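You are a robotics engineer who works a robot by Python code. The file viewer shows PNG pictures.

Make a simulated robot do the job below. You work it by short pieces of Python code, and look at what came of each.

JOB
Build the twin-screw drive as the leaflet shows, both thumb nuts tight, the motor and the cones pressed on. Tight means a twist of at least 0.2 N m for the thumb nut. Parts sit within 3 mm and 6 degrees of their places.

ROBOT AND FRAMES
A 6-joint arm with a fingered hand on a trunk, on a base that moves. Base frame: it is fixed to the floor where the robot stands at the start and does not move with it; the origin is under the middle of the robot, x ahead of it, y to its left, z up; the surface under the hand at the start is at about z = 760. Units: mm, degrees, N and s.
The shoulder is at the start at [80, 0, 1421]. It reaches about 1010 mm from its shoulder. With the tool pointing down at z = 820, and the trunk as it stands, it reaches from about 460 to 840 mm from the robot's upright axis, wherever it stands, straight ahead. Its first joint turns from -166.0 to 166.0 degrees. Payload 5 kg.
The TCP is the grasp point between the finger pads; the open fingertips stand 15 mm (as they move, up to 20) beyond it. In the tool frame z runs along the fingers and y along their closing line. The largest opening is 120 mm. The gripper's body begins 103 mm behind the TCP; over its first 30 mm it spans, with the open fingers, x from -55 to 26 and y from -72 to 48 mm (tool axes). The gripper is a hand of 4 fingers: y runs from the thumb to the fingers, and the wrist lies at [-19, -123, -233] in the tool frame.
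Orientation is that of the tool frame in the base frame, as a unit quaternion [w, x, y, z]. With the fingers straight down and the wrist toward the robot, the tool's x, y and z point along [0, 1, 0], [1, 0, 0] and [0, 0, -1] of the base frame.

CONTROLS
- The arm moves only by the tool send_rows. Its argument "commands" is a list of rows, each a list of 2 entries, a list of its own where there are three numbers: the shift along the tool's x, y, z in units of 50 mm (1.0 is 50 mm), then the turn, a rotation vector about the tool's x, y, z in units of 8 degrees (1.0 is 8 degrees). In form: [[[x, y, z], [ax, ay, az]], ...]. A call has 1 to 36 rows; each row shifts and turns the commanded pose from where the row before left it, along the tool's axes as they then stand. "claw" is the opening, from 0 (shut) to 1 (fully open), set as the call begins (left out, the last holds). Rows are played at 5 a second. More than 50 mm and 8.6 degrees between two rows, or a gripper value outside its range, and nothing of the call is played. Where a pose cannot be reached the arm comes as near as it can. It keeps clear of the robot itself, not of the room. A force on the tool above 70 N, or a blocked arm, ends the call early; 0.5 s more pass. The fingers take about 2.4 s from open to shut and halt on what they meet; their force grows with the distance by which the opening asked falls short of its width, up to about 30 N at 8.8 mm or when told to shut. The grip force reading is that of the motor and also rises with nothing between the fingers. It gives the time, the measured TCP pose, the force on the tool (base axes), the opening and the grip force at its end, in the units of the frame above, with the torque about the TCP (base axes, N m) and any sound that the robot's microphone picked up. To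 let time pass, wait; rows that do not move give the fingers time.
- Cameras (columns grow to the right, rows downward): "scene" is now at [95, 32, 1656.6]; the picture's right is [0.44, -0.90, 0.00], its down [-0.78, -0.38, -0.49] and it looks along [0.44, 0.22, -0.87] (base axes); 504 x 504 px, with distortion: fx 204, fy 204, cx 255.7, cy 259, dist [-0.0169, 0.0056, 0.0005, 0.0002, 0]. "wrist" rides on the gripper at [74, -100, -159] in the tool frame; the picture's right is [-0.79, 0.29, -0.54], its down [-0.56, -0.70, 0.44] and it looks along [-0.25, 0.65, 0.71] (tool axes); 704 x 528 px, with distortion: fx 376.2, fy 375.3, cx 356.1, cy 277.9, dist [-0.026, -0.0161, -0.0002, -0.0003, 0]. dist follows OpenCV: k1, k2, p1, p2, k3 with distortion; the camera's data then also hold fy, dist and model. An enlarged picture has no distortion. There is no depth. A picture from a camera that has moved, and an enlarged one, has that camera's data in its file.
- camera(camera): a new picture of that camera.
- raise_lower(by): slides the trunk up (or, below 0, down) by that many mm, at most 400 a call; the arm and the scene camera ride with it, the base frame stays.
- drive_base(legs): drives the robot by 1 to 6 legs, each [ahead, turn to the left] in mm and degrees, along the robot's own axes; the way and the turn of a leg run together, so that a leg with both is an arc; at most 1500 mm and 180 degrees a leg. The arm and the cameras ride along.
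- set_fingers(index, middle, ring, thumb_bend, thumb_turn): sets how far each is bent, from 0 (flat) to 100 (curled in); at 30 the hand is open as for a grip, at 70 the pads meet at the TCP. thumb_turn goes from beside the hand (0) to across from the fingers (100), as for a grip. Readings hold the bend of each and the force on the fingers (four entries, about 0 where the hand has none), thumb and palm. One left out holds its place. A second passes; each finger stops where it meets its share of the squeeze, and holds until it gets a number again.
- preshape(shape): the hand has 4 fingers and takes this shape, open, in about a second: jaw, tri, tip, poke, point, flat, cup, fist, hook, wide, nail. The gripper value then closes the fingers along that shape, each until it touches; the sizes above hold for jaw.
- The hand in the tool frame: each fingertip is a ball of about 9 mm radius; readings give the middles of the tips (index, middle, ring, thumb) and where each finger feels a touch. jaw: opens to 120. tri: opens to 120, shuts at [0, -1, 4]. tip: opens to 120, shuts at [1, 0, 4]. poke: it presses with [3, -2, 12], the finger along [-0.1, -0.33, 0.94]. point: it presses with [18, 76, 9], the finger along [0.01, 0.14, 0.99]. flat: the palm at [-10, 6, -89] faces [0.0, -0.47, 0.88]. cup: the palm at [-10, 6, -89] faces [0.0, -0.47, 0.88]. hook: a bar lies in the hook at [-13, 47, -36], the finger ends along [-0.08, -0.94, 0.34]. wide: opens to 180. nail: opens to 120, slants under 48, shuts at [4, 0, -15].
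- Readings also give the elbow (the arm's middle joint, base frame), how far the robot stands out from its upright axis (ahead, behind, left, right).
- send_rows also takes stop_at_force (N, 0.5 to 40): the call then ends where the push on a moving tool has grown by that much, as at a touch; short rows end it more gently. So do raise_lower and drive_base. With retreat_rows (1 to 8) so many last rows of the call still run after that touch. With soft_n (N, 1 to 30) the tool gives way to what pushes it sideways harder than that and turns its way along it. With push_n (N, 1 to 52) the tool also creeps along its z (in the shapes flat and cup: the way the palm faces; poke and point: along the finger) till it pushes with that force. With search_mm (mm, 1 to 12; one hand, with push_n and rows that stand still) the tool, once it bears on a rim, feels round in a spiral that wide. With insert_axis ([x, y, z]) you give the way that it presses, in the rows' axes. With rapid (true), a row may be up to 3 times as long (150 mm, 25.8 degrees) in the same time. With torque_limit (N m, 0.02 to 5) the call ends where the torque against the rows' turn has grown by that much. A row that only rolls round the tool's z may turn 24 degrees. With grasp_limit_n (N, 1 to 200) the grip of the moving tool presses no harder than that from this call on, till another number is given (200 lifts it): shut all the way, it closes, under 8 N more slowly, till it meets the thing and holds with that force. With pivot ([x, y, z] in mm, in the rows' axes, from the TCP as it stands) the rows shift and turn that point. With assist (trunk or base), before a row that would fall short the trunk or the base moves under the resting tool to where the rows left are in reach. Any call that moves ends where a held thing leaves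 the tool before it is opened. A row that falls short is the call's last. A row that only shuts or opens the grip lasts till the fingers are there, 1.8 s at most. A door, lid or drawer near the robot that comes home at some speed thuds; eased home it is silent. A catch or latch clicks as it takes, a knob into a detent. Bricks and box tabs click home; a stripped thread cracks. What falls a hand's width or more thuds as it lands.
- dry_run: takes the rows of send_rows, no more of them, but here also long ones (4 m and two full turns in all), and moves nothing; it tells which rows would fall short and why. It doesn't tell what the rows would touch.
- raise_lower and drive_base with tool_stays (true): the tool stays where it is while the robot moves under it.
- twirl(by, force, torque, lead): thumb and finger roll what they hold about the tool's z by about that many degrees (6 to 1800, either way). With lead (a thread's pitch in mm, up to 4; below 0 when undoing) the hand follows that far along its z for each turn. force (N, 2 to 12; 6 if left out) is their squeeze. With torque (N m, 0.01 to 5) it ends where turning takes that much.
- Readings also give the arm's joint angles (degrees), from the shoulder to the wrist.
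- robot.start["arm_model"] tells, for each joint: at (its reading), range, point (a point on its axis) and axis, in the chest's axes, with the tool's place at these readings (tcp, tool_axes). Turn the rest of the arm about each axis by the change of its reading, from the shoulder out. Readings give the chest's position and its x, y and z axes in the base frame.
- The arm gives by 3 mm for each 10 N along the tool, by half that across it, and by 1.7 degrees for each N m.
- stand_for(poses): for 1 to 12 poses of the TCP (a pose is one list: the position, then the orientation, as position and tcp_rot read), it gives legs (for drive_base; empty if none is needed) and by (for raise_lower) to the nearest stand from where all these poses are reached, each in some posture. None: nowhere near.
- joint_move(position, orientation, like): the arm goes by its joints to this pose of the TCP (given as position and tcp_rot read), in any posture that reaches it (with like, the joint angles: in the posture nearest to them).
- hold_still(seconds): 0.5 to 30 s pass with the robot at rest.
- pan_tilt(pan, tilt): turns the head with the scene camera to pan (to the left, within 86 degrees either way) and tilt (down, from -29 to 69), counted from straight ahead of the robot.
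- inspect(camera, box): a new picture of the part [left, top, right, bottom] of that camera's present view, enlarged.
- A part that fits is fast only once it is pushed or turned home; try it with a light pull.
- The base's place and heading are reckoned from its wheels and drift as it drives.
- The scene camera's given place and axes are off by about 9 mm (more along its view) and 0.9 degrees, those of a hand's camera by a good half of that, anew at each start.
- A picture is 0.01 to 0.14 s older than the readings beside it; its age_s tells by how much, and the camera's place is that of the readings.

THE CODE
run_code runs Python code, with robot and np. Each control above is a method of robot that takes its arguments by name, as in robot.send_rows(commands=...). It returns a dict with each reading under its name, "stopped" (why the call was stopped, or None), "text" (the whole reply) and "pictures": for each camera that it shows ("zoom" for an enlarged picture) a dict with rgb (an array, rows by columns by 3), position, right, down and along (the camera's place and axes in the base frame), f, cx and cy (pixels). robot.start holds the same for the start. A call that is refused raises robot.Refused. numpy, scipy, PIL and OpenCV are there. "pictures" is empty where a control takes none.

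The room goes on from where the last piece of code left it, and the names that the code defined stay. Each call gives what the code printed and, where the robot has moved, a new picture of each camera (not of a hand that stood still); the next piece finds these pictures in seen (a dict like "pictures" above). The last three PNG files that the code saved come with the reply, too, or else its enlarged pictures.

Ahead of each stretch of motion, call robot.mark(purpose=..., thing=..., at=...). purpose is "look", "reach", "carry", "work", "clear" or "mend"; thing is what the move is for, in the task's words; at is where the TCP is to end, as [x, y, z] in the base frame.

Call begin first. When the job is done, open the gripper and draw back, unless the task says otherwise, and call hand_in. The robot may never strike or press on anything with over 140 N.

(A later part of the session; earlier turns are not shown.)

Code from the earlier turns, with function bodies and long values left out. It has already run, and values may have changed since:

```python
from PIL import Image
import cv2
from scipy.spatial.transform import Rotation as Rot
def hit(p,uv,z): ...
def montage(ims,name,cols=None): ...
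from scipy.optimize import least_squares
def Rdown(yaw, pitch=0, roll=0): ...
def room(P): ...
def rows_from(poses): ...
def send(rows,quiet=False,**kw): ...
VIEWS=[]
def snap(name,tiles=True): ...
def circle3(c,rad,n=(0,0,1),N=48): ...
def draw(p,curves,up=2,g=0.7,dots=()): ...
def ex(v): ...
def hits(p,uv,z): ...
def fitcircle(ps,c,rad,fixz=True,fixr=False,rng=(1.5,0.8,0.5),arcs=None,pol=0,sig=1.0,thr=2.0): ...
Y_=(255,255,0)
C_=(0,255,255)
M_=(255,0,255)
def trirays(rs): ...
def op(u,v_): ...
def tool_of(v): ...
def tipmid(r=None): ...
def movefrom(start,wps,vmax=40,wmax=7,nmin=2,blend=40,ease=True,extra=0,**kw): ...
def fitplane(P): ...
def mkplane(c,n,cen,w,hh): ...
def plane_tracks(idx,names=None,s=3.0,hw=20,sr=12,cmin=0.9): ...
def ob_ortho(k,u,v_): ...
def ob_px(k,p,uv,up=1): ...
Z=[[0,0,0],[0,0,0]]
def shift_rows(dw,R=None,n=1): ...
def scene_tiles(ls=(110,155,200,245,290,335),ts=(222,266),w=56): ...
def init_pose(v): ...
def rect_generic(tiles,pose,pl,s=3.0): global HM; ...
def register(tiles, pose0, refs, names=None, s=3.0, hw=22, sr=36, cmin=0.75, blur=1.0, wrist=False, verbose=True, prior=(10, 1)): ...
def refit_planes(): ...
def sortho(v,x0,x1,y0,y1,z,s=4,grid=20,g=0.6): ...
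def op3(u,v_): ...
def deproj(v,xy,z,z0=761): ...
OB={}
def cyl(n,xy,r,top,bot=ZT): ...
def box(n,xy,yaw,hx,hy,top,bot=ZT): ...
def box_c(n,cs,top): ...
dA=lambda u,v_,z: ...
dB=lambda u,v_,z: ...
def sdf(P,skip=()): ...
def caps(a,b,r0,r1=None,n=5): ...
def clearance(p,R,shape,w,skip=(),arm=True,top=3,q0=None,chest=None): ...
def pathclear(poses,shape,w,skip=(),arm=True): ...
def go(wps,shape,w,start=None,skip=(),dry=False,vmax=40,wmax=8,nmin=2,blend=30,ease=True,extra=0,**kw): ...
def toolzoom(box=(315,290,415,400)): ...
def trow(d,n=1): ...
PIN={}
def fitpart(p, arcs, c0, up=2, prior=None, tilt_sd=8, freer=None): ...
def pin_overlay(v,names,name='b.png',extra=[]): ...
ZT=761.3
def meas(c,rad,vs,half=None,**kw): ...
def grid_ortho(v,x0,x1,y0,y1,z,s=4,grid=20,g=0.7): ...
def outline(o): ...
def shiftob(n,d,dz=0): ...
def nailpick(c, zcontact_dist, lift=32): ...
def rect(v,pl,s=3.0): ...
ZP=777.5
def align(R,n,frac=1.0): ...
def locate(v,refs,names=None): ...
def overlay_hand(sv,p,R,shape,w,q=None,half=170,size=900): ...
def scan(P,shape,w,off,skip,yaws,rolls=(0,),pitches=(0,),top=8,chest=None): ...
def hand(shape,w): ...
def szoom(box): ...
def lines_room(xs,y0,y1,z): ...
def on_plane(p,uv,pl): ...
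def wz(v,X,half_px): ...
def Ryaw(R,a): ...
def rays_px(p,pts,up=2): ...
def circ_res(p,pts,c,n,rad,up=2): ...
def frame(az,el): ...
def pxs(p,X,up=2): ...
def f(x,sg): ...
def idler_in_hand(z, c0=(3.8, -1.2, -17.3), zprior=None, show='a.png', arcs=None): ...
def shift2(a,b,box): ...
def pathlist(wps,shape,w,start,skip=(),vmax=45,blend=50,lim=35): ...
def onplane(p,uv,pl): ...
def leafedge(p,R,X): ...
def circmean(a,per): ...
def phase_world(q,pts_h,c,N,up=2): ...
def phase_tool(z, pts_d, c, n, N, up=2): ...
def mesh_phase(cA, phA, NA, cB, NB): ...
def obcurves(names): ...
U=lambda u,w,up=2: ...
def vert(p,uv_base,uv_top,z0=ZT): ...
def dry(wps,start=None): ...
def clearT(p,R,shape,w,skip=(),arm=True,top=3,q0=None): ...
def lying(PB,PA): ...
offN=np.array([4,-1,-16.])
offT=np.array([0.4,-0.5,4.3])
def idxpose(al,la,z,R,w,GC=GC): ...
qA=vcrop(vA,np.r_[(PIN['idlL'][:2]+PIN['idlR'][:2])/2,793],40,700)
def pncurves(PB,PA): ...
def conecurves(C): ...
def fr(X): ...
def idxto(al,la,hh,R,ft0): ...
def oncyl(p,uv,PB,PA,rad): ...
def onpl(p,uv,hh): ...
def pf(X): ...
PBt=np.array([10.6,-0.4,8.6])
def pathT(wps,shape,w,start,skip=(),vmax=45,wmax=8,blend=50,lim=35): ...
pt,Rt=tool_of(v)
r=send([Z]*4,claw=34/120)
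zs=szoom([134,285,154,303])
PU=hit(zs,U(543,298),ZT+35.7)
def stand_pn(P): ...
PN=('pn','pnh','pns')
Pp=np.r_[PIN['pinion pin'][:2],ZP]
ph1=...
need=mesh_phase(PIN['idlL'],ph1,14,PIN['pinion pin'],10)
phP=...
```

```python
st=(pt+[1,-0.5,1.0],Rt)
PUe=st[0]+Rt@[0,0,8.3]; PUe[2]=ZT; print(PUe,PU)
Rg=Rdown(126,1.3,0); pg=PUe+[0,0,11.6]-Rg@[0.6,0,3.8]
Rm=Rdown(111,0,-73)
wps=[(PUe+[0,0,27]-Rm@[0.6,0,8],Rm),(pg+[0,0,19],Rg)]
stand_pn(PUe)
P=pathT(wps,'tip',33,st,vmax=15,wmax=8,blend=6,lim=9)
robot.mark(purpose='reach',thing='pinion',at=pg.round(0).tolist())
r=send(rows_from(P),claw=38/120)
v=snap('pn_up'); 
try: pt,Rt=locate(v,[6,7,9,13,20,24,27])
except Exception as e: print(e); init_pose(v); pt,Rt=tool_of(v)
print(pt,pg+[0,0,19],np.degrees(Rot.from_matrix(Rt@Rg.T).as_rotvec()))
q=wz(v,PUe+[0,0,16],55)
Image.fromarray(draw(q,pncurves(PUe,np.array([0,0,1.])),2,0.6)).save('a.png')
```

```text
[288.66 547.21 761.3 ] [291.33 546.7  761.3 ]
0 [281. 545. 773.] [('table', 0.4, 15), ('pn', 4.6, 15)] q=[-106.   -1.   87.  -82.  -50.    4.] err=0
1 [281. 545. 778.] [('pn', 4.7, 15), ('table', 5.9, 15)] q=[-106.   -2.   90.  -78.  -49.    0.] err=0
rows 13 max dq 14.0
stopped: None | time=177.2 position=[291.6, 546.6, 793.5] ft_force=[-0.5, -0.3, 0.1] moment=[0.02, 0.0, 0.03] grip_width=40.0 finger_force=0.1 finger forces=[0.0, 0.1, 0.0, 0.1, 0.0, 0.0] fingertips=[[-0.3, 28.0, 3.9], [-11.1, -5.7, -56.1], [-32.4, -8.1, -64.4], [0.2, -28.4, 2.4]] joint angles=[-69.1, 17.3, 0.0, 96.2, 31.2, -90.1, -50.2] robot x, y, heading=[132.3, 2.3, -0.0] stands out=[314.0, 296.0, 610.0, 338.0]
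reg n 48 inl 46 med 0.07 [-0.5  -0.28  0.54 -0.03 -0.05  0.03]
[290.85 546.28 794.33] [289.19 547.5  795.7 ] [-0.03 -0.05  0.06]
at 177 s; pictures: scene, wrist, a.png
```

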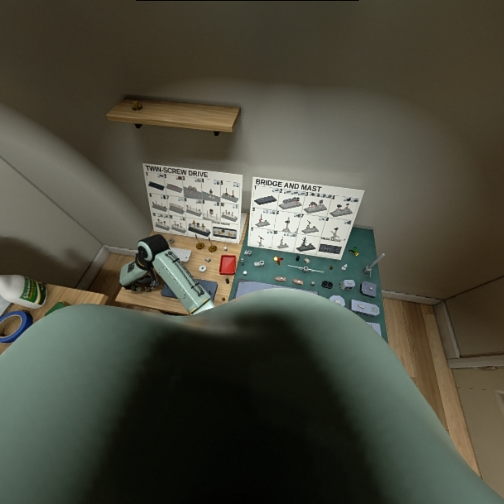

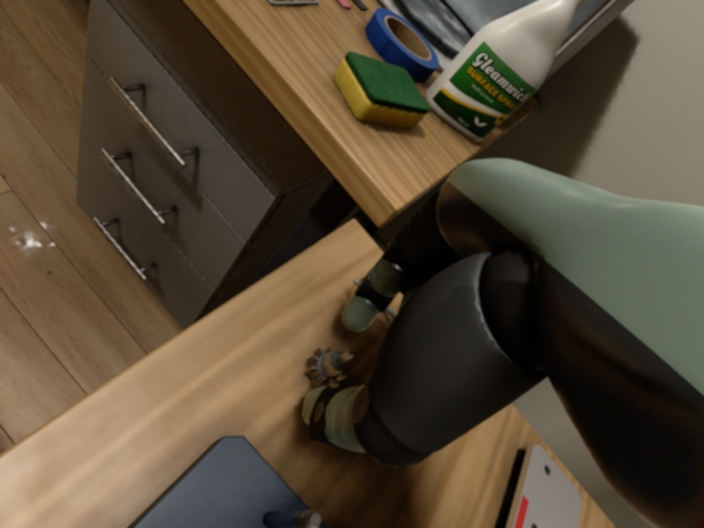

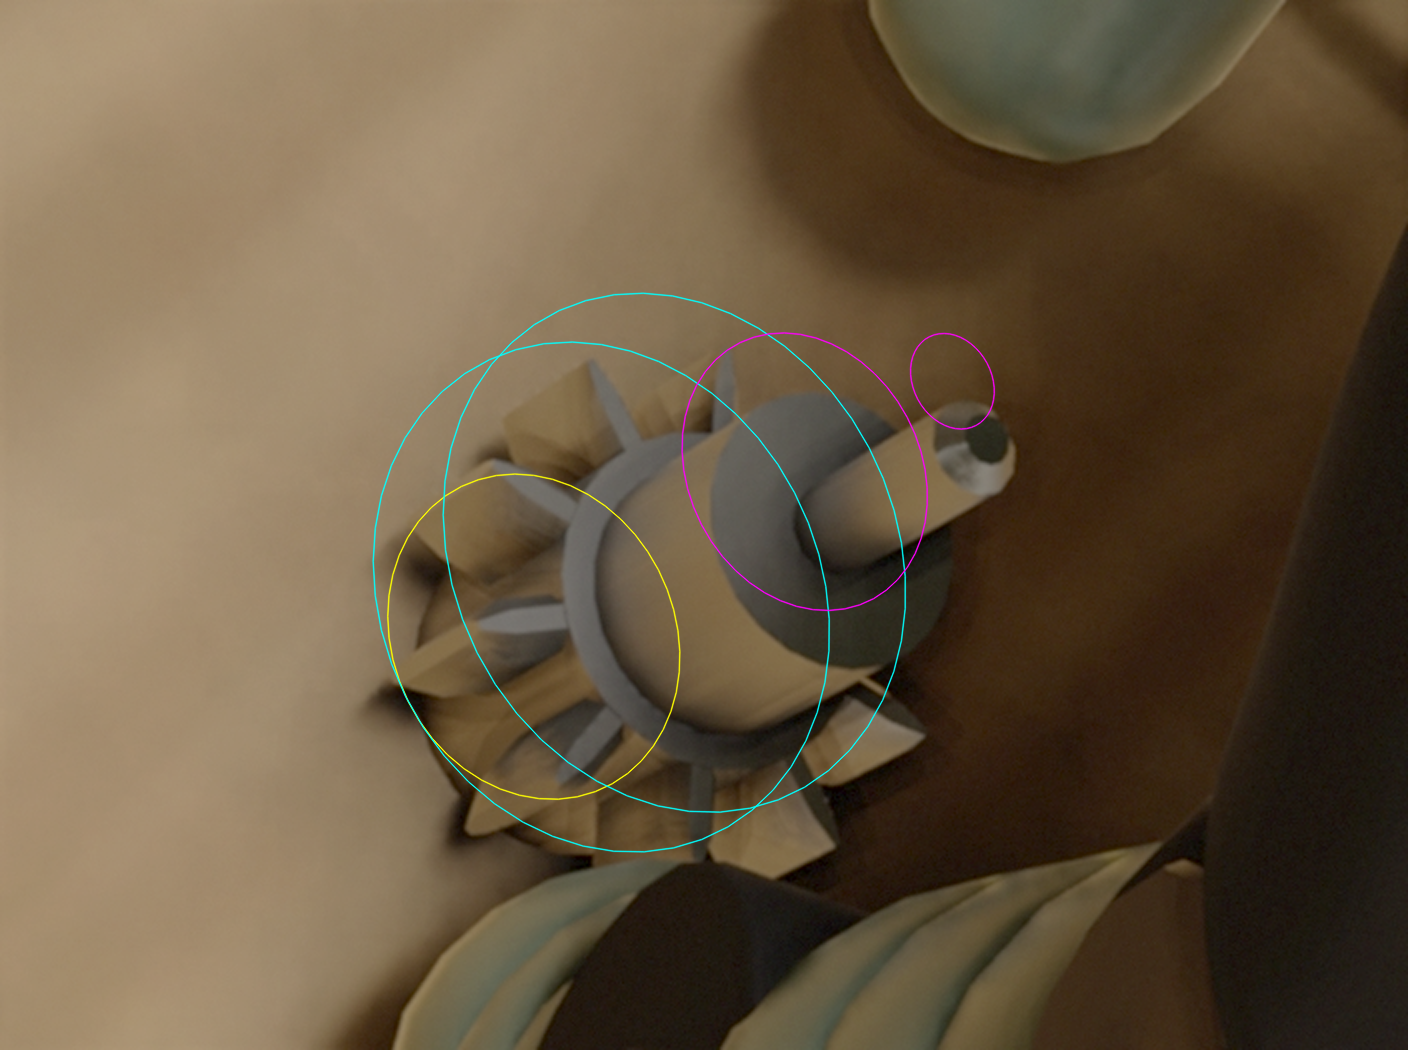

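```python
g=hit(q,U(987,439),ZT+36); print(g)
ch,rh,qq=fitcircle([q],np.r_[g[:2],ZT+24],6,rng=(1.2,.6,.3)); print(ch,rh,qq)
cd,rd,qq=fitcircle([q],np.r_[g[:2],ZT+14],7.5,rng=(0.8,.5,.3),arcs=[(150,300)]); print(cd,rd,qq)
cf,rf,qq=fitcircle([q],np.r_[g[:2],ZT+14],6,rng=(0.6,.4,.3),arcs=[(150,330)]); print(cf,rf,qq)
Image.fromarray(draw(q,[(circle3(ch,rh),Y_),(circle3(cd,rd),C_),(circle3(cf,rf),M_)],2,0.6)).save('a.png')
PU=np.r_[(ch[:2]+cf[:2])/2,ZT]
phP=phase_world(q,[(p,ZT+14) for p in [(728,349),(592,360),(492,461),(478,625),(560,781),(835,846),(924,735)]],PU,10); print(phP,[(phP+18)%36+36*k for k in (2,3)])
```

```text
[291.38 546.99 797.3 ]
[291.35 547.02 785.3 ] 5.931904617353341 (np.float64(0.02), 76)
[291.31 546.96 775.3 ] 7.401912927763381 (np.float64(0.03), 37)
[291.38 547.08 775.3 ] 5.97345735470922 (np.float64(0.02), 34)
  r 11.6 a 0.2;  r 11.6 a 35.8;  r 11.8 a 35.9;  r 11.8 a 35.9;  r 11.6 a 0.1;  r 11.6 a 34.5;  r 11.5 a 34.6;
35.556107056077884 [np.float64(89.55610705607788), np.float64(125.55610705607788)]
at 177 s; pictures: a.png
```

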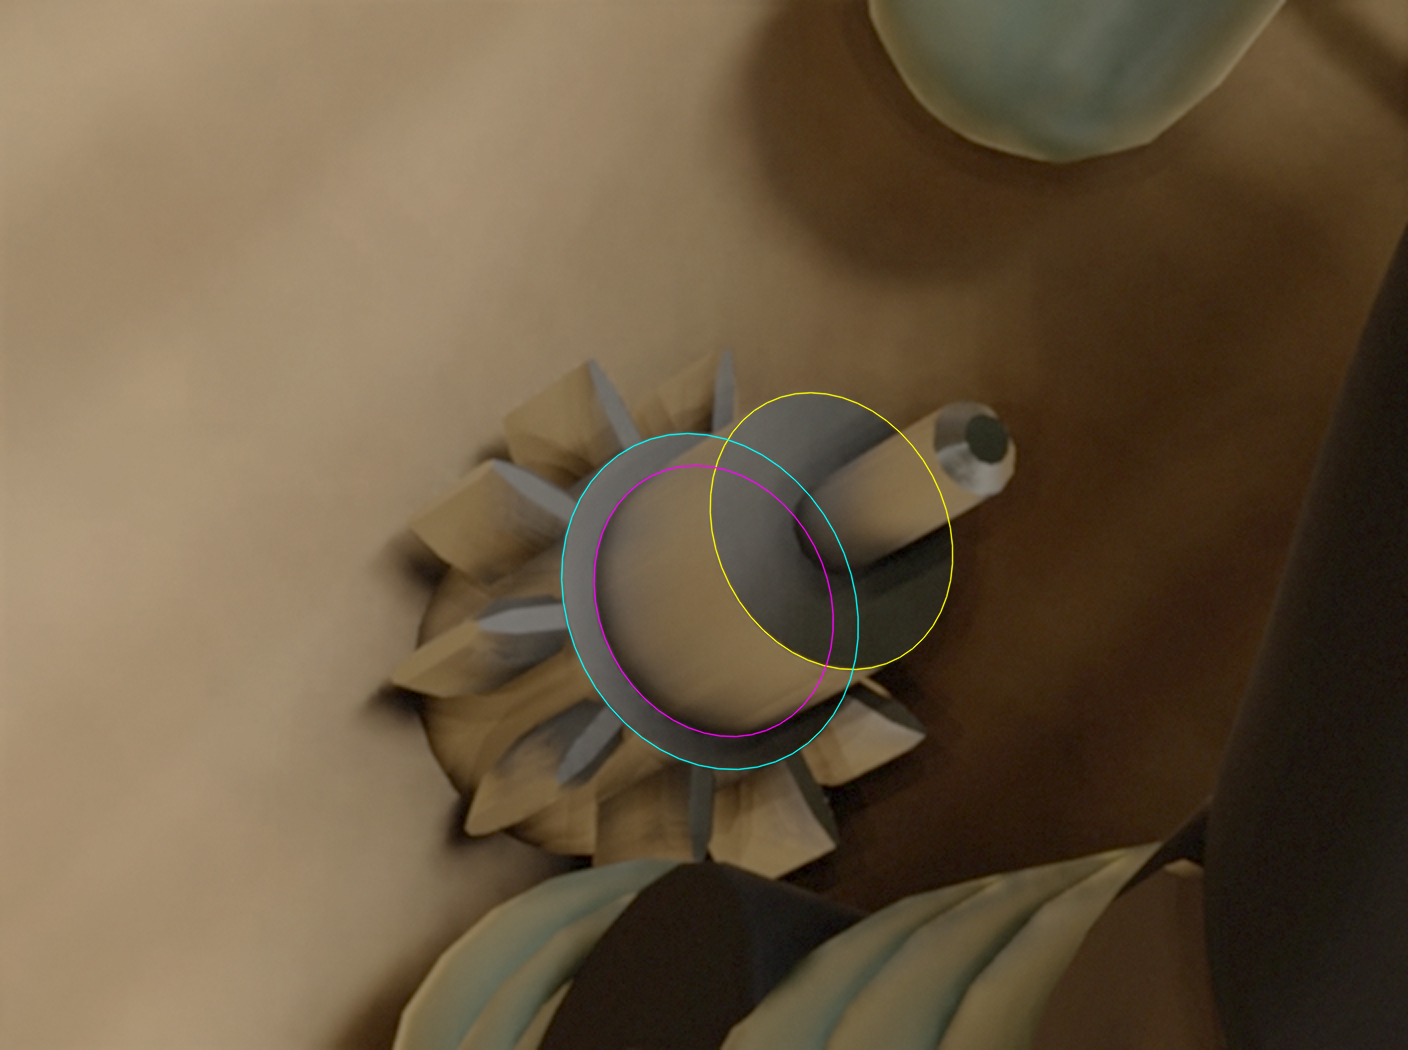

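```python
stand_pn(PU)
pg=PU+[0,0,11.0]-Rt@[0.8,0,3.6]
r=movefrom((pt,Rt),[(pg+[0,0,11],Rt),(pg+[0,0,3],Rt)],vmax=6,blend=3,claw=29/120)
r=send(shift_rows([0,0,-4.5],Rt,3),stop_at_force=2.5); print(r.get('touch'))
r=send([Z]*5,claw=0,grasp_limit_n=7,push_n=2); print(r.get('touch'))
v=snap('pn_regrip'); pt,Rt=locate(v,[6,7,9,13,20,24,27,len(VIEWS)-2]); ft=np.array(r['fingertips'])
print(pt,'index',pt+Rt@ft[0]-PU,'thumb',pt+Rt@ft[3]-PU)
z0=toolzoom((300,295,400,395))
Image.fromarray(draw(z0,[(circle3(Rt.T@(PU+[0,0,hh]-pt),rr,Rt.T@[0,0,1]),col) for hh,rr,col in ((24,6,Y_),(14,7.45,C_),(36,1,Y_),(0,7.5,M_))],2,0.6)).save('a.png')
```

```text
stopped: None | time=178.4 position=[290.9, 550.1, 776.4] ft_force=[-1.0, 0.7, 0.3] moment=[0.02, 0.01, 0.02] grip_width=31.9 finger_force=0.8 finger forces=[0.0, 0.1, 0.0, 0.0, 0.1, 0.0] fingertips=[[0.7, 23.4, 4.3], [-10.1, -4.1, -56.9], [-32.7, -7.3, -67.2], [0.2, -22.1, 3.5]] joint angles=[-69.1, 16.9, 0.0, 94.1, 31.2, -87.8, -51.6] robot x, y, heading=[132.3, 2.3, -0.0] stands out=[315.0, 296.0, 612.0, 338.0]
stopped: stopped in row 3: the force on the tool changed by as much as was asked; the commanded pose now lies on the row's line, as far along as the tool got | time=179.5 position=[292.4, 550.0, 776.1] ft_force=[0.3, -0.2, 1.4] moment=[-0.05, -0.02, -0.02] grip_width=28.9 finger_force=0.1 finger forces=[0.0, 0.0, 0.1, 0.1, 2.1, 0.1] fingertips=[[0.9, 23.3, 5.3], [-10.9, -3.0, -55.6], [-33.4, -8.3, -65.5], [-0.2, -23.8, 3.5]] joint angles=[-69.1, 16.9, 0.0, 93.8, 31.1, -87.6, -51.7] robot x, y, heading=[132.3, 2.3, -0.0] stands out=[315.0, 296.0, 612.0, 338.0]
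[None, None, None, [4.9, -28.1, 15.8]]
stopped: None | time=181.4 position=[292.7, 549.6, 775.9] ft_force=[0.2, -1.2, 2.9] moment=[-0.03, -0.04, 0.01] grip_width=16.1 finger_force=7.9 finger forces=[7.9, 0.0, 0.0, 0.1, 10.7, 0.1] fingertips=[[0.4, 17.0, 4.8], [-11.6, -3.2, -67.9], [-32.2, -6.7, -75.8], [0.0, -20.1, 3.5]] joint angles=[-69.1, 16.9, 0.0, 93.8, 31.1, -87.6, -51.7] robot x, y, heading=[132.3, 2.3, -0.0] stands out=[315.0, 296.0, 612.0, 338.0]
[[0.5, 11.5, 5.1], None, None, [1.7, -13.9, 7.6]]
reg n 52 inl 50 med 0.11 [ 1.05 -2.76  0.29  0.15  0.11  0.16]
[292.15 547.53 776.43] index [-9.58 14.11 10.77] thumb [ 12.53 -15.71  11.11]
at 181 s; pictures: scene, wrist, a.png
```

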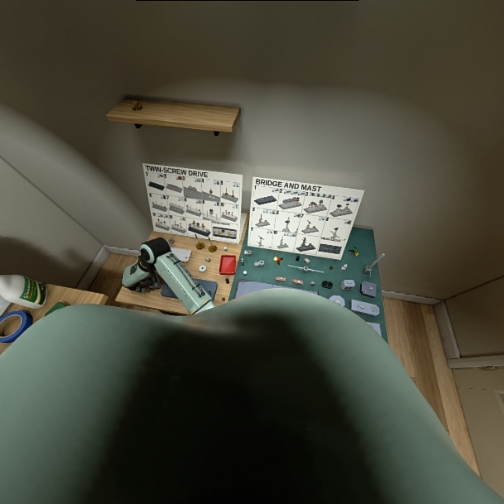

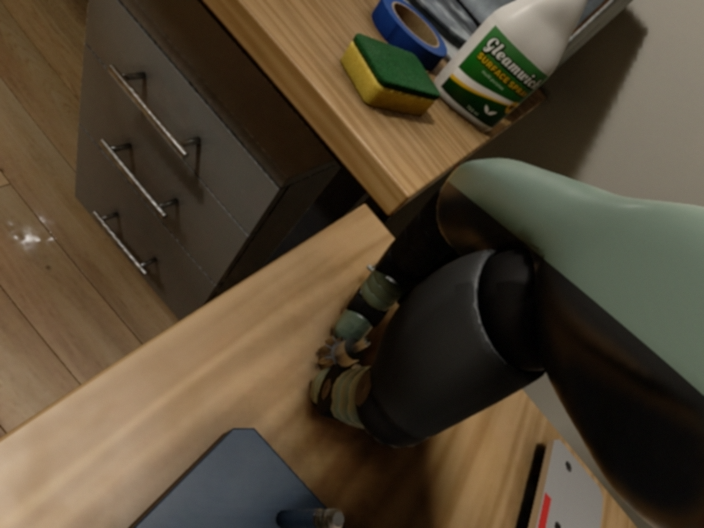

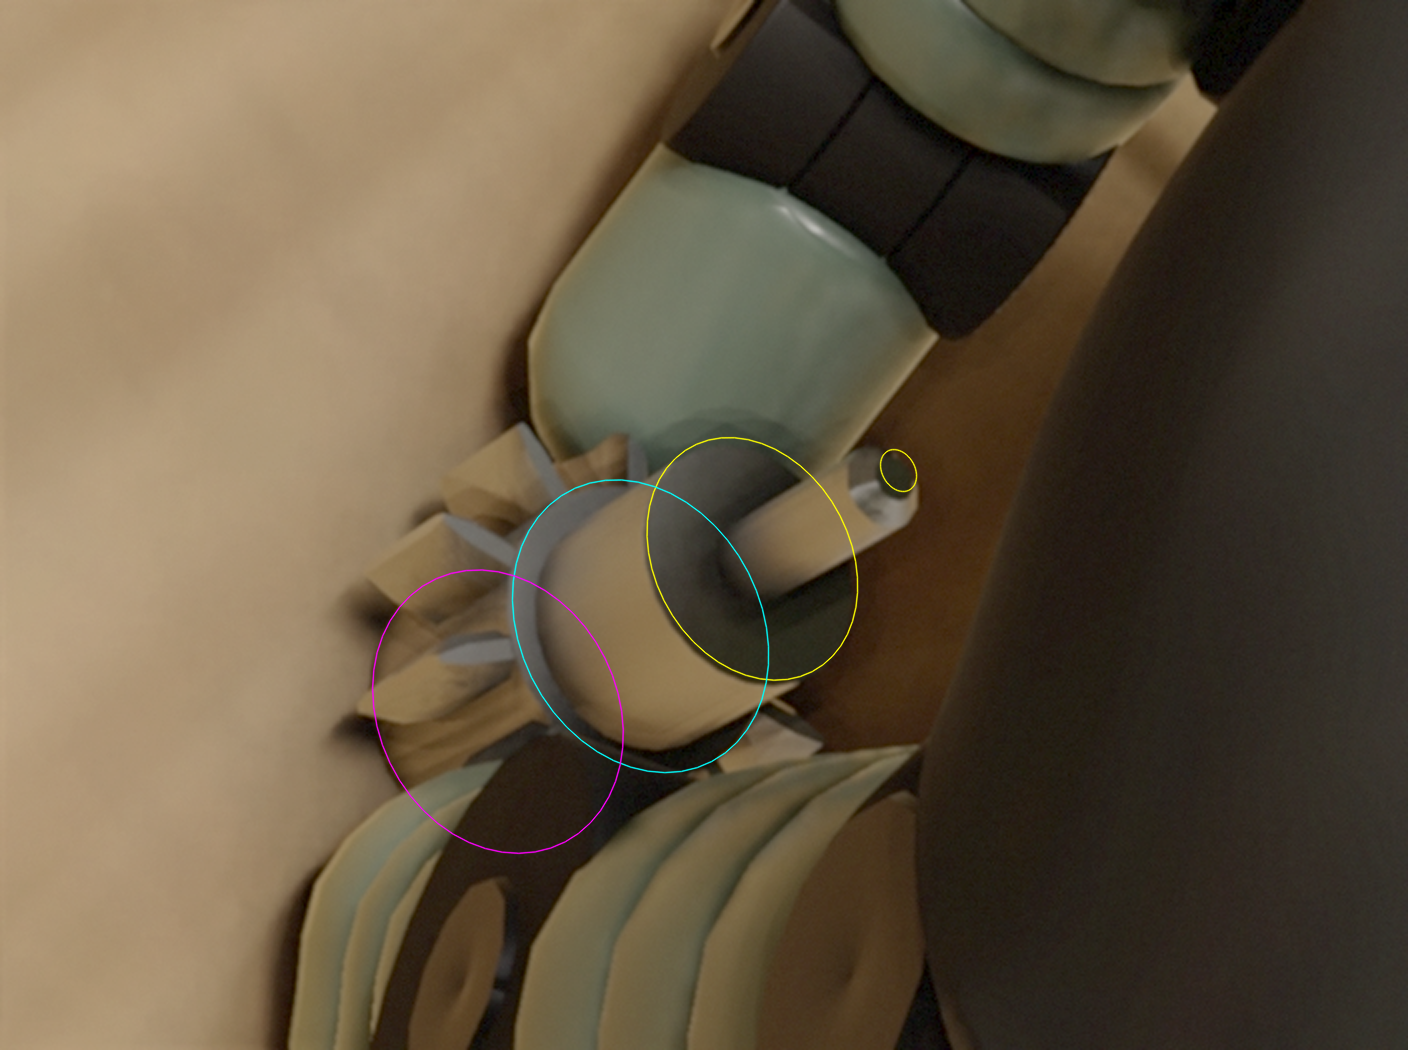

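```python
robot.mark(purpose='carry',thing='pinion',at=[382,417,793])
for n in PN: OB.pop(n,None)
r=send(shift_rows([0,0,14],Rt,3)); print(r.get('touch'))
v=snap('pn_lift'); pt,Rt=locate(v,[6,7,9,13,20,24,27,len(VIEWS)-3,len(VIEWS)-2]); print(pt)
z1=toolzoom((300,295,400,395))
Image.fromarray(draw(z1,[],2,0.6)).save('a.png')
```

```text
stopped: None | time=182.4 position=[291.7, 549.3, 788.5] ft_force=[-0.2, -0.5, 0.7] moment=[0.03, 0.05, 0.0] grip_width=16.1 finger_force=6.7 finger forces=[7.9, 0.0, 0.1, 0.0, 7.6, 0.1] fingertips=[[0.4, 17.0, 4.8], [-10.3, -2.2, -69.7], [-32.7, -4.6, -78.1], [0.0, -20.1, 3.5]] joint angles=[-69.1, 17.3, 0.0, 95.4, 31.1, -89.3, -50.7] robot x, y, heading=[132.3, 2.3, -0.0] stands out=[315.0, 296.0, 612.0, 338.0]
[[1.0, 10.9, 4.8], None, None, [0.5, -11.1, 4.1]]
reg n 63 inl 61 med 0.1 [ 0.39 -1.55  0.07  0.05  0.08 -0.  ]
[291.83 547.9  789.47]
at 182 s; pictures: scene, wrist, a.png
```

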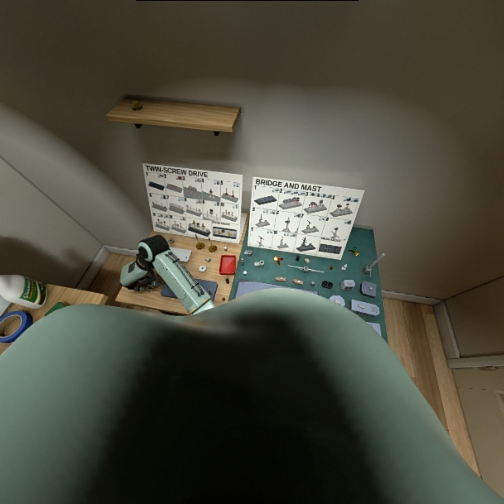

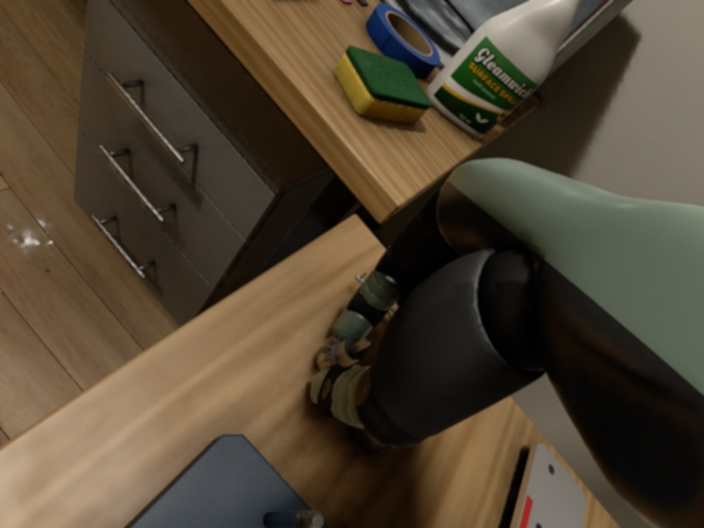

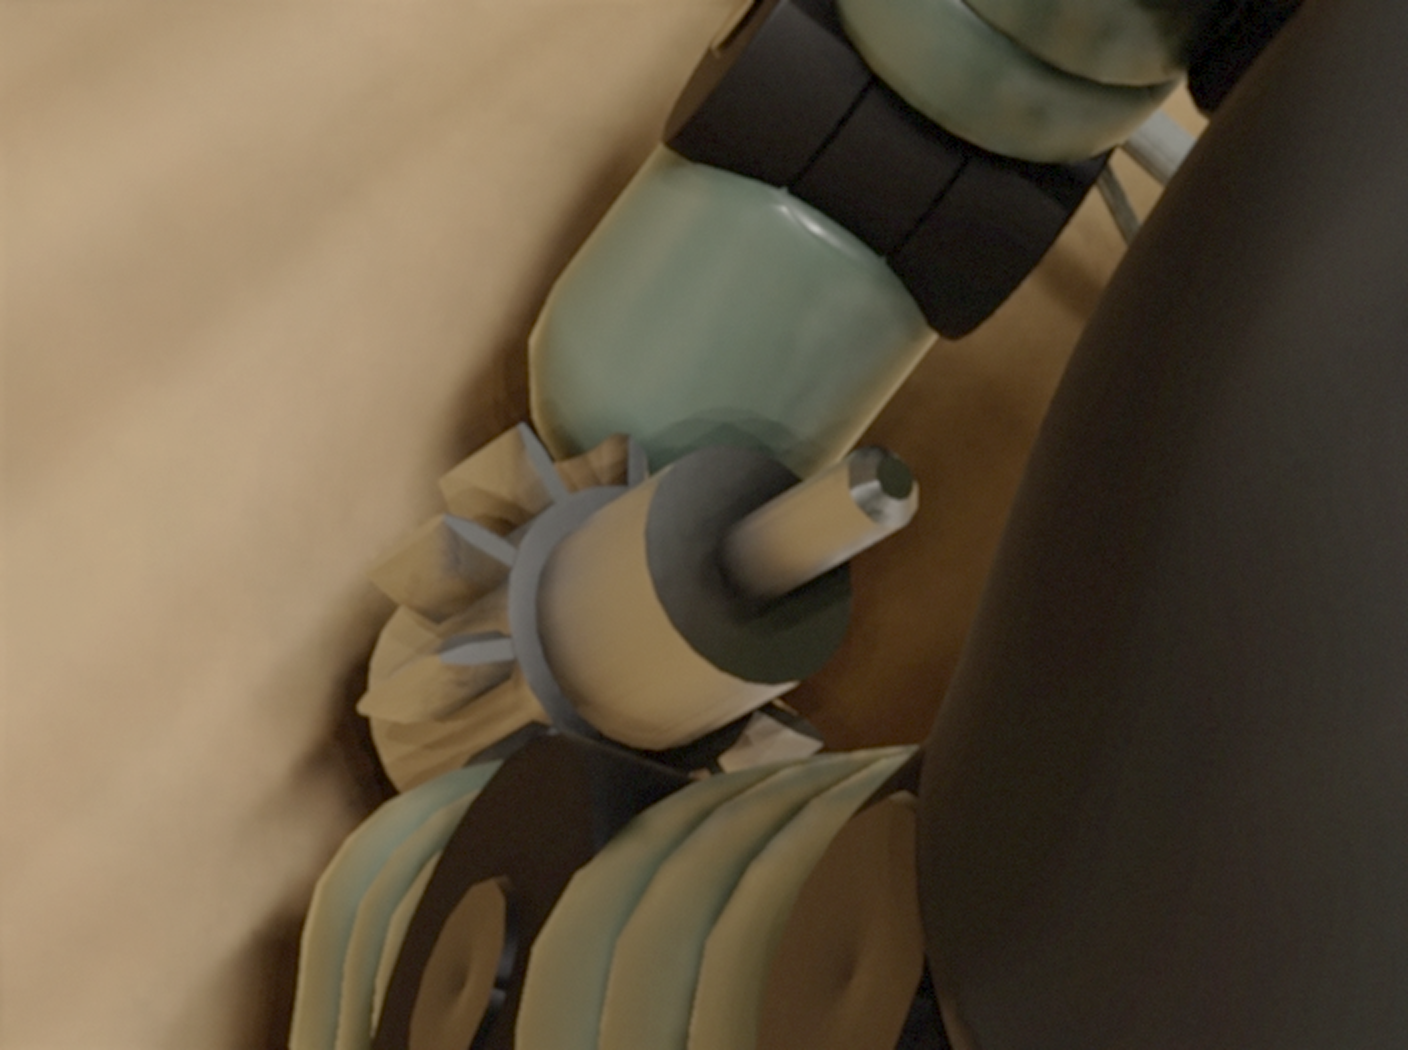

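```python
vg=VIEWS[-2]; pG,RG=tool_of(vg); c0=RG.T@(PU+[0,0,24]-pG); print(c0,RG.T@[0,0,-1])
AP=[([(690,452),(665,475),(649,510),(646,550),(655,595),(680,640),(720,672),(770,683),(810,674),(838,648),(851,605),(775,455),(735,444)],5.95,0),
    ([(560,545),(543,575),(538,615),(548,665),(578,715),(620,742),(660,748)],5.97,10),
    ([(600,487),(565,496),(530,530),(512,575),(510,620),(522,680)],7.42,10),
    ([(878,470),(883,492),(897,500),(912,488),(907,464),(893,456)],1.0,-12),
    ([(385,625),(370,665),(372,735),(395,788)],7.45,24)]
cp,npn=fitpart(z1,AP,c0,prior=[(2,c0[2],0.25)],freer=[.05,.05,.05,.1,.1])
Image.fromarray(draw(z1,[(circle3(cp+dz*npn,rad,npn),Y_) for (_,rad,dz) in AP],2,0.6)).save('a.png')
cb=cp+24*npn; print(cb)
php=phase_tool(z1,[(p,10) for p in [(523,424),(445,517),(441,657),(822,745)]],cp,npn,10); print(php,(need-php)%36+72,(need-php)%36+108)
yw=(need-php)%36+108
Rp=align(Rdown(yw,1.3,0),npn); pp=PIN['pinion pin']+[0,0,9]-Rp@cb; print(pp)
wps=[(pt+[6,-8,50],None),((pt+pp)/2+[12,6,46],Rp),(pp+[-2,4,22],Rp),(pp,Rp)]
P=pathT(wps,'tip',18,(pt,Rt),vmax=30,blend=20,lim=20)
print(min(min(d[0] for d in sdf((p+R@cb)[None]).values()) for p,R in P[:-1]))
```

```text
[ 0.9   0.3  -8.87] [ 0.   -0.03  1.  ]
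fit [ 0.97 -0.2  -8.96  0.11 -1.41 -0.01 -0.06  0.03  0.03  0.11] sd [0.1  0.15 0.24 0.17 0.17] rms 0.99
[ 1.02 -0.79 15.03]
  r 11.6 a 20.0;  r 11.6 a 20.3;  r 11.6 a 19.8;  r 11.5 a 18.3;
19.594808573887278 78.66592070479301 114.66592070479301
[381.97 417.15 812.34]
0 [292. 548. 789.] [('table', 14.3, 15), ('nut2', 19.5, 15)] q=[-69.  17.  96.  31. -89. -51.] err=0
4 [323. 515. 843.] [('postL', 13.0, 15), ('base', 51.7, 15)] q=[-65.  16. 107.  31. -98. -44.] err=0
5 [341. 496. 846.] [('postL', 14.8, 15), ('pinL', 53.0, 15)] q=[-62.  14. 110.  31. -98. -43.] err=0
6 [356. 474. 844.] [('postL', 14.4, 0), ('pinL', 43.8, 15)] q=[-59.  12. 113.  31. -99. -43.] err=0
9 [381. 419. 821.] [('idl2h', 17.3, 15), ('idl1h', 18.9, 0)] q=[ -52.    7.  116.   34. -100.  -50.] err=0
10 [382. 417. 812.] [('idl2', 11.9, 15), ('idl2h', 12.9, 15)] q=[-52.   6. 115.  34. -99. -51.] err=0
rows 10 max dq 4.0
14.44374671396194
at 182 s; pictures: a.png
```

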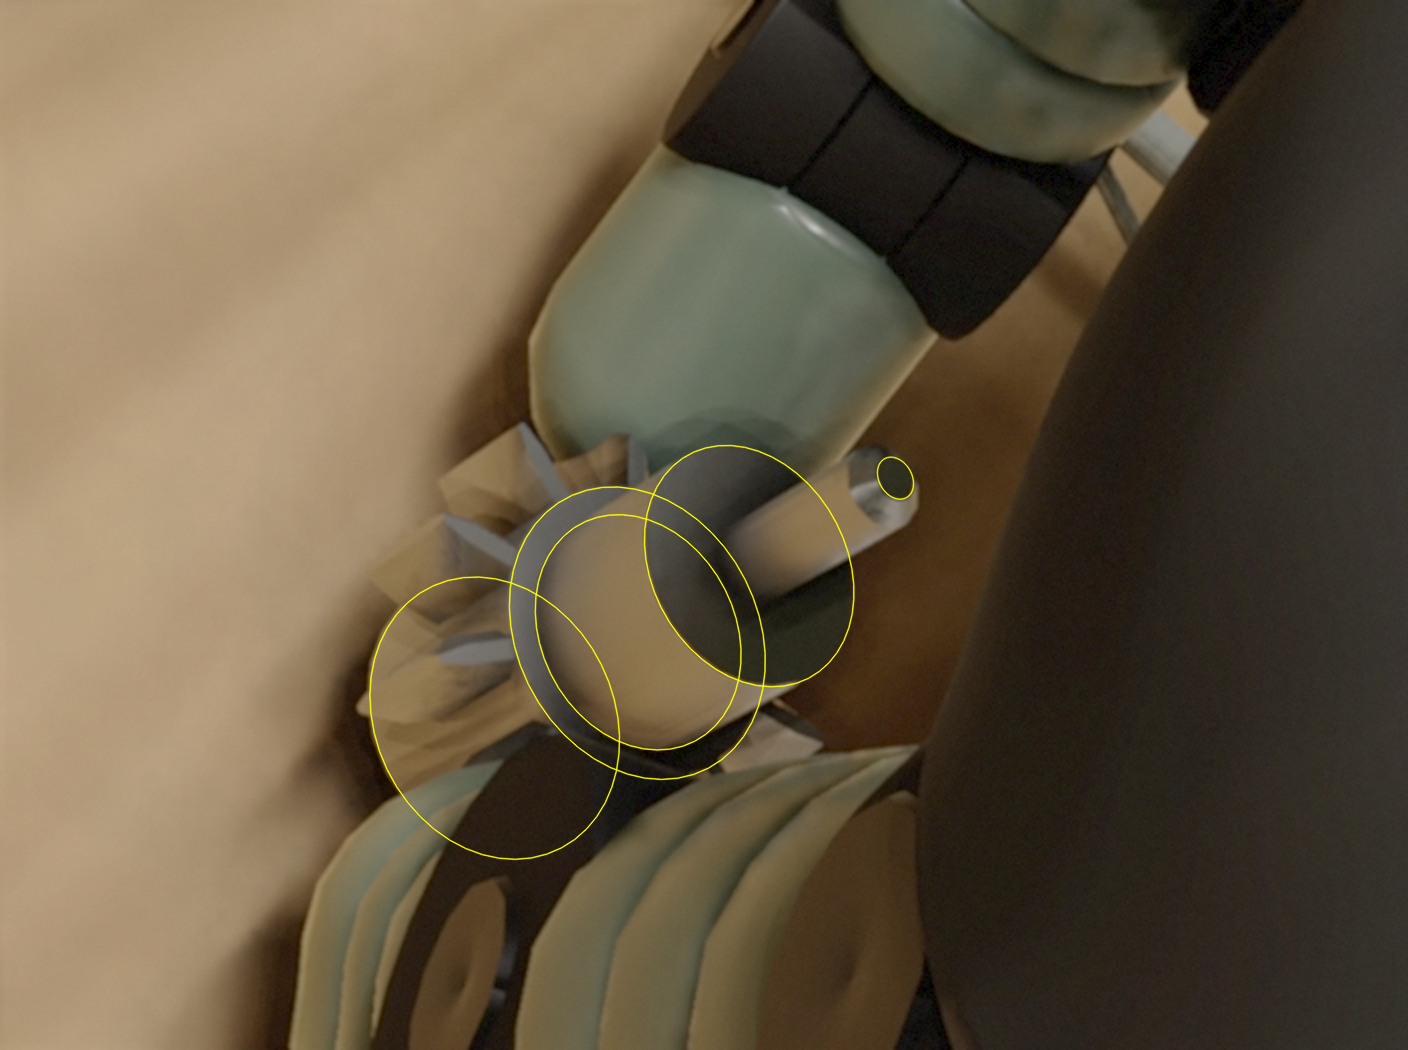

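```python
r=send(rows_from(P)); print(r.get('touch'))
v=snap('pn_over'); pt,Rt=locate(v,[6,7,9,13,20,24,27,len(VIEWS)-2]); print(pt,pp,np.degrees(Rot.from_matrix(Rt@Rp.T).as_rotvec()))
z2=toolzoom((300,295,400,395)); print(shift2(z1,z2,(315,215,465,345)),shift2(z1,z2,(220,230,330,350)))
Image.fromarray(draw(z2,[(circle3(cp+dz*npn,rad,npn),Y_) for (_,rad,dz) in AP],2,0.6)).save('a.png')
qA=wz(v,np.r_[(PIN['idlL'][:2]*2+PIN['idlR'][:2]+PIN['pinL'][:2])/4,790],100)
Image.fromarray(draw(qA,[(circle3(np.r_[PIN[n][:2],zz_],rr),col) for n in ('idlL','idlR') for zz_,rr,col in ((801.3,7.5,Y_),(791.3,11.5,C_))]+[(circle3(PIN[n],2),Y_) for n in PIN]+[(circle3(Pp,3),C_)],2,0.6)).save('b.png')
print(PIN['pinion pin']-(pt+Rt@cb))
```

```text
stopped: None | time=184.8 position=[382.3, 416.8, 812.4] ft_force=[-0.4, 0.4, -0.2] moment=[0.0, 0.01, 0.0] grip_width=16.1 finger_force=6.9 finger forces=[7.9, 0.0, 0.1, 0.0, 7.8, 0.0] fingertips=[[0.4, 17.0, 4.8], [-10.3, -2.2, -69.7], [-32.7, -4.6, -78.1], [0.0, -20.1, 3.5]] joint angles=[-51.5, 6.0, 0.0, 115.1, 34.2, -99.4, -50.6] robot x, y, heading=[132.3, 2.3, -0.0] stands out=[386.0, 296.0, 475.0, 338.0]
[[1.1, 11.1, 5.2], None, None, [-0.1, -10.9, 3.9]]
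reg n 21 inl 21 med 0.08 [-0.51 -1.55 -0.75  0.14  0.17  0.05]
[380.61 416.12 812.2 ] [381.97 417.15 812.34] [ 0.12  0.24 -0.19]
(0.31, 0.69, 0.88) (0.44, 0.38, 0.76)
[ 1.43  1.   -8.86]
at 185 s; pictures: scene, wrist, a.png, b.png
```

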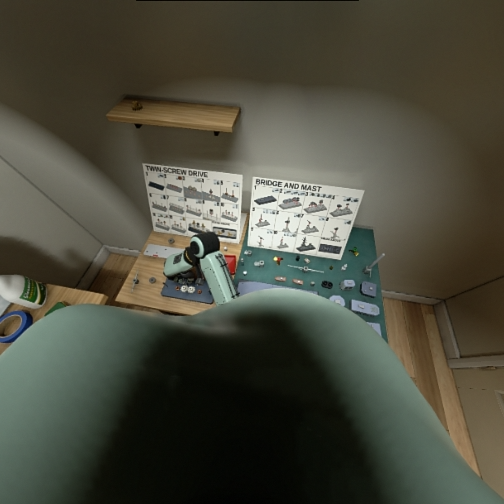

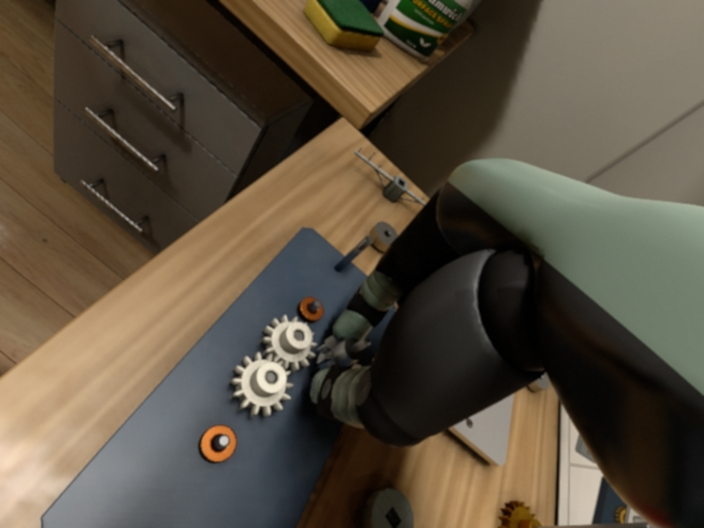

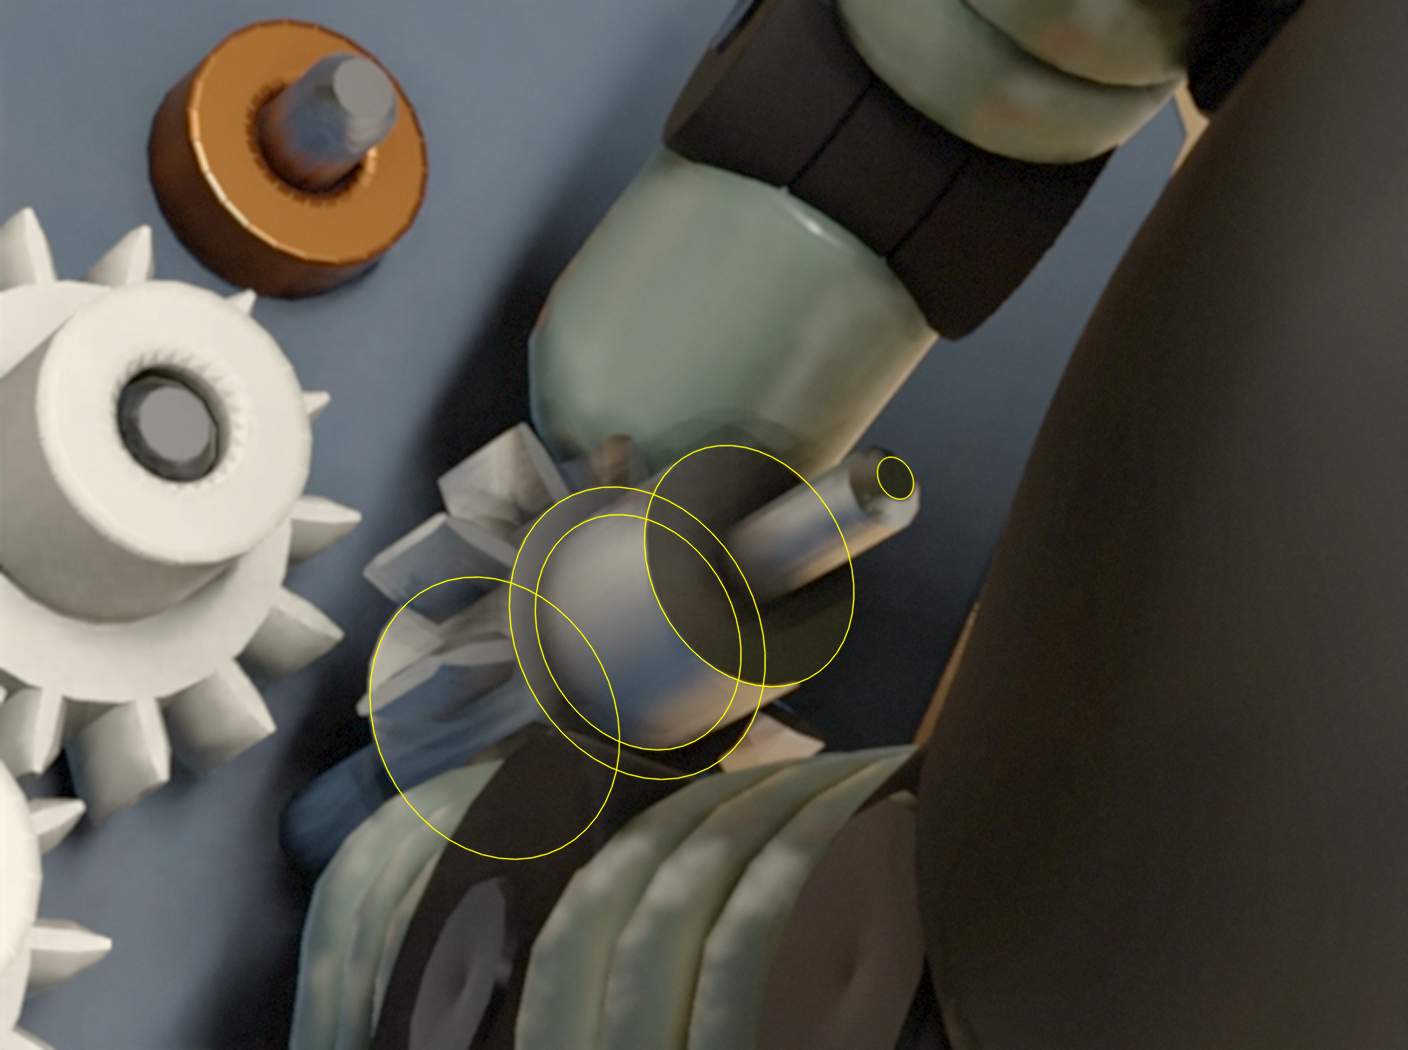

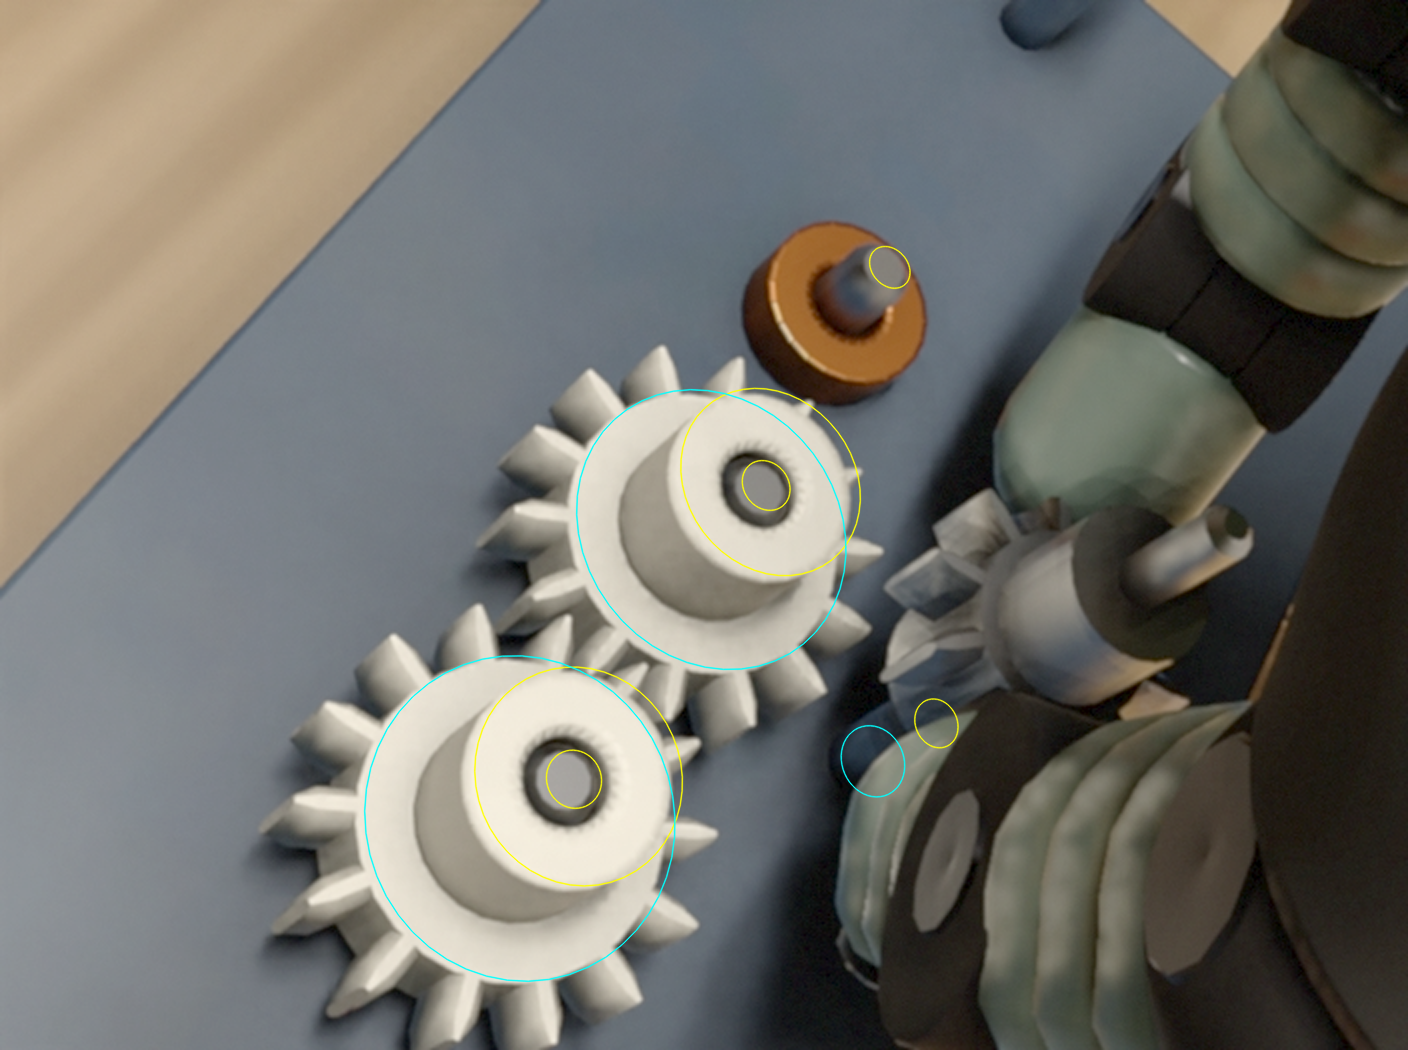

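```python
def refine(v,pairs,prior=(1.5,0.25)):
    # pairs: (world point, observed world ray direction from the present pose)
    P0,R0=v['pose']; Pw=np.array([a for a,b in pairs]); c=np.array([b for a,b in pairs])@R0; xy=c[:,:2]/c[:,2:]
    def f(x):
        c=(Pw-P0-x[:3])@(R0@ex(x[3:])); return np.r_[((c[:,:2]/c[:,2:]-xy)*c[:,2:]).ravel()/0.12,x[:3]/prior[0],x[3:]/prior[1]]
    s=least_squares(f,np.zeros(6)); print('refine',s.x,'res',(s.fun[:-6]*0.12).round(2)); v['pose']=(P0+s.x[:3],R0@ex(s.x[3:])); return tool_of(v)
def pinpairs(v,names,show=None):
    out=[];ims=[]
    for n in names:
        q=wz(v,PIN[n],20); c,rr,qq=fitcircle([q],PIN[n],1.9,rng=(0.8,0.5,0.3)); print(n,(c-PIN[n]).round(2),round(rr,2),qq)
        out.append((PIN[n],c-v['pose'][0])); ims.append(cv2.resize(draw(q,[(circle3(c,rr),Y_)],1,0.6),None,fx=.5,fy=.5))
    if show: montage(ims,show)
    return out
pr=pinpairs(v,['pinL','idlL','idlR','pinR'],'a.png')
pt,Rt=refine(v,pr); print(pt, PIN['pinion pin']-(pt+Rt@cb))
q=wz(v,Pp+[0,0,3],30); Image.fromarray(draw(q,[(circle3(Pp,3),C_),(circle3(Pp+[0,0,5],3),C_)],1,0.5)).save('b.png')
```

```text
pinL [-0.17 -0.44  0.  ] 1.95 (np.float64(0.04), 81)
idlL [-0.02 -0.56  0.  ] 1.97 (np.float64(0.04), 68)
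idlR [ 0.05 -0.8   0.  ] 2.32 (np.float64(0.06), 74)
pinR [-0.52 -0.41  0.  ] 1.92 (np.float64(0.02), 90)
refine [-0.44  0.81  0.98 -0.21 -0.11 -0.26] res [ 0.02  0.13 -0.08 -0.03  0.01 -0.31  0.05  0.2 ]
[380.64 416.43 812.85] [ 1.32  0.74 -9.51]
at 185 s; pictures: a.png, b.png
```

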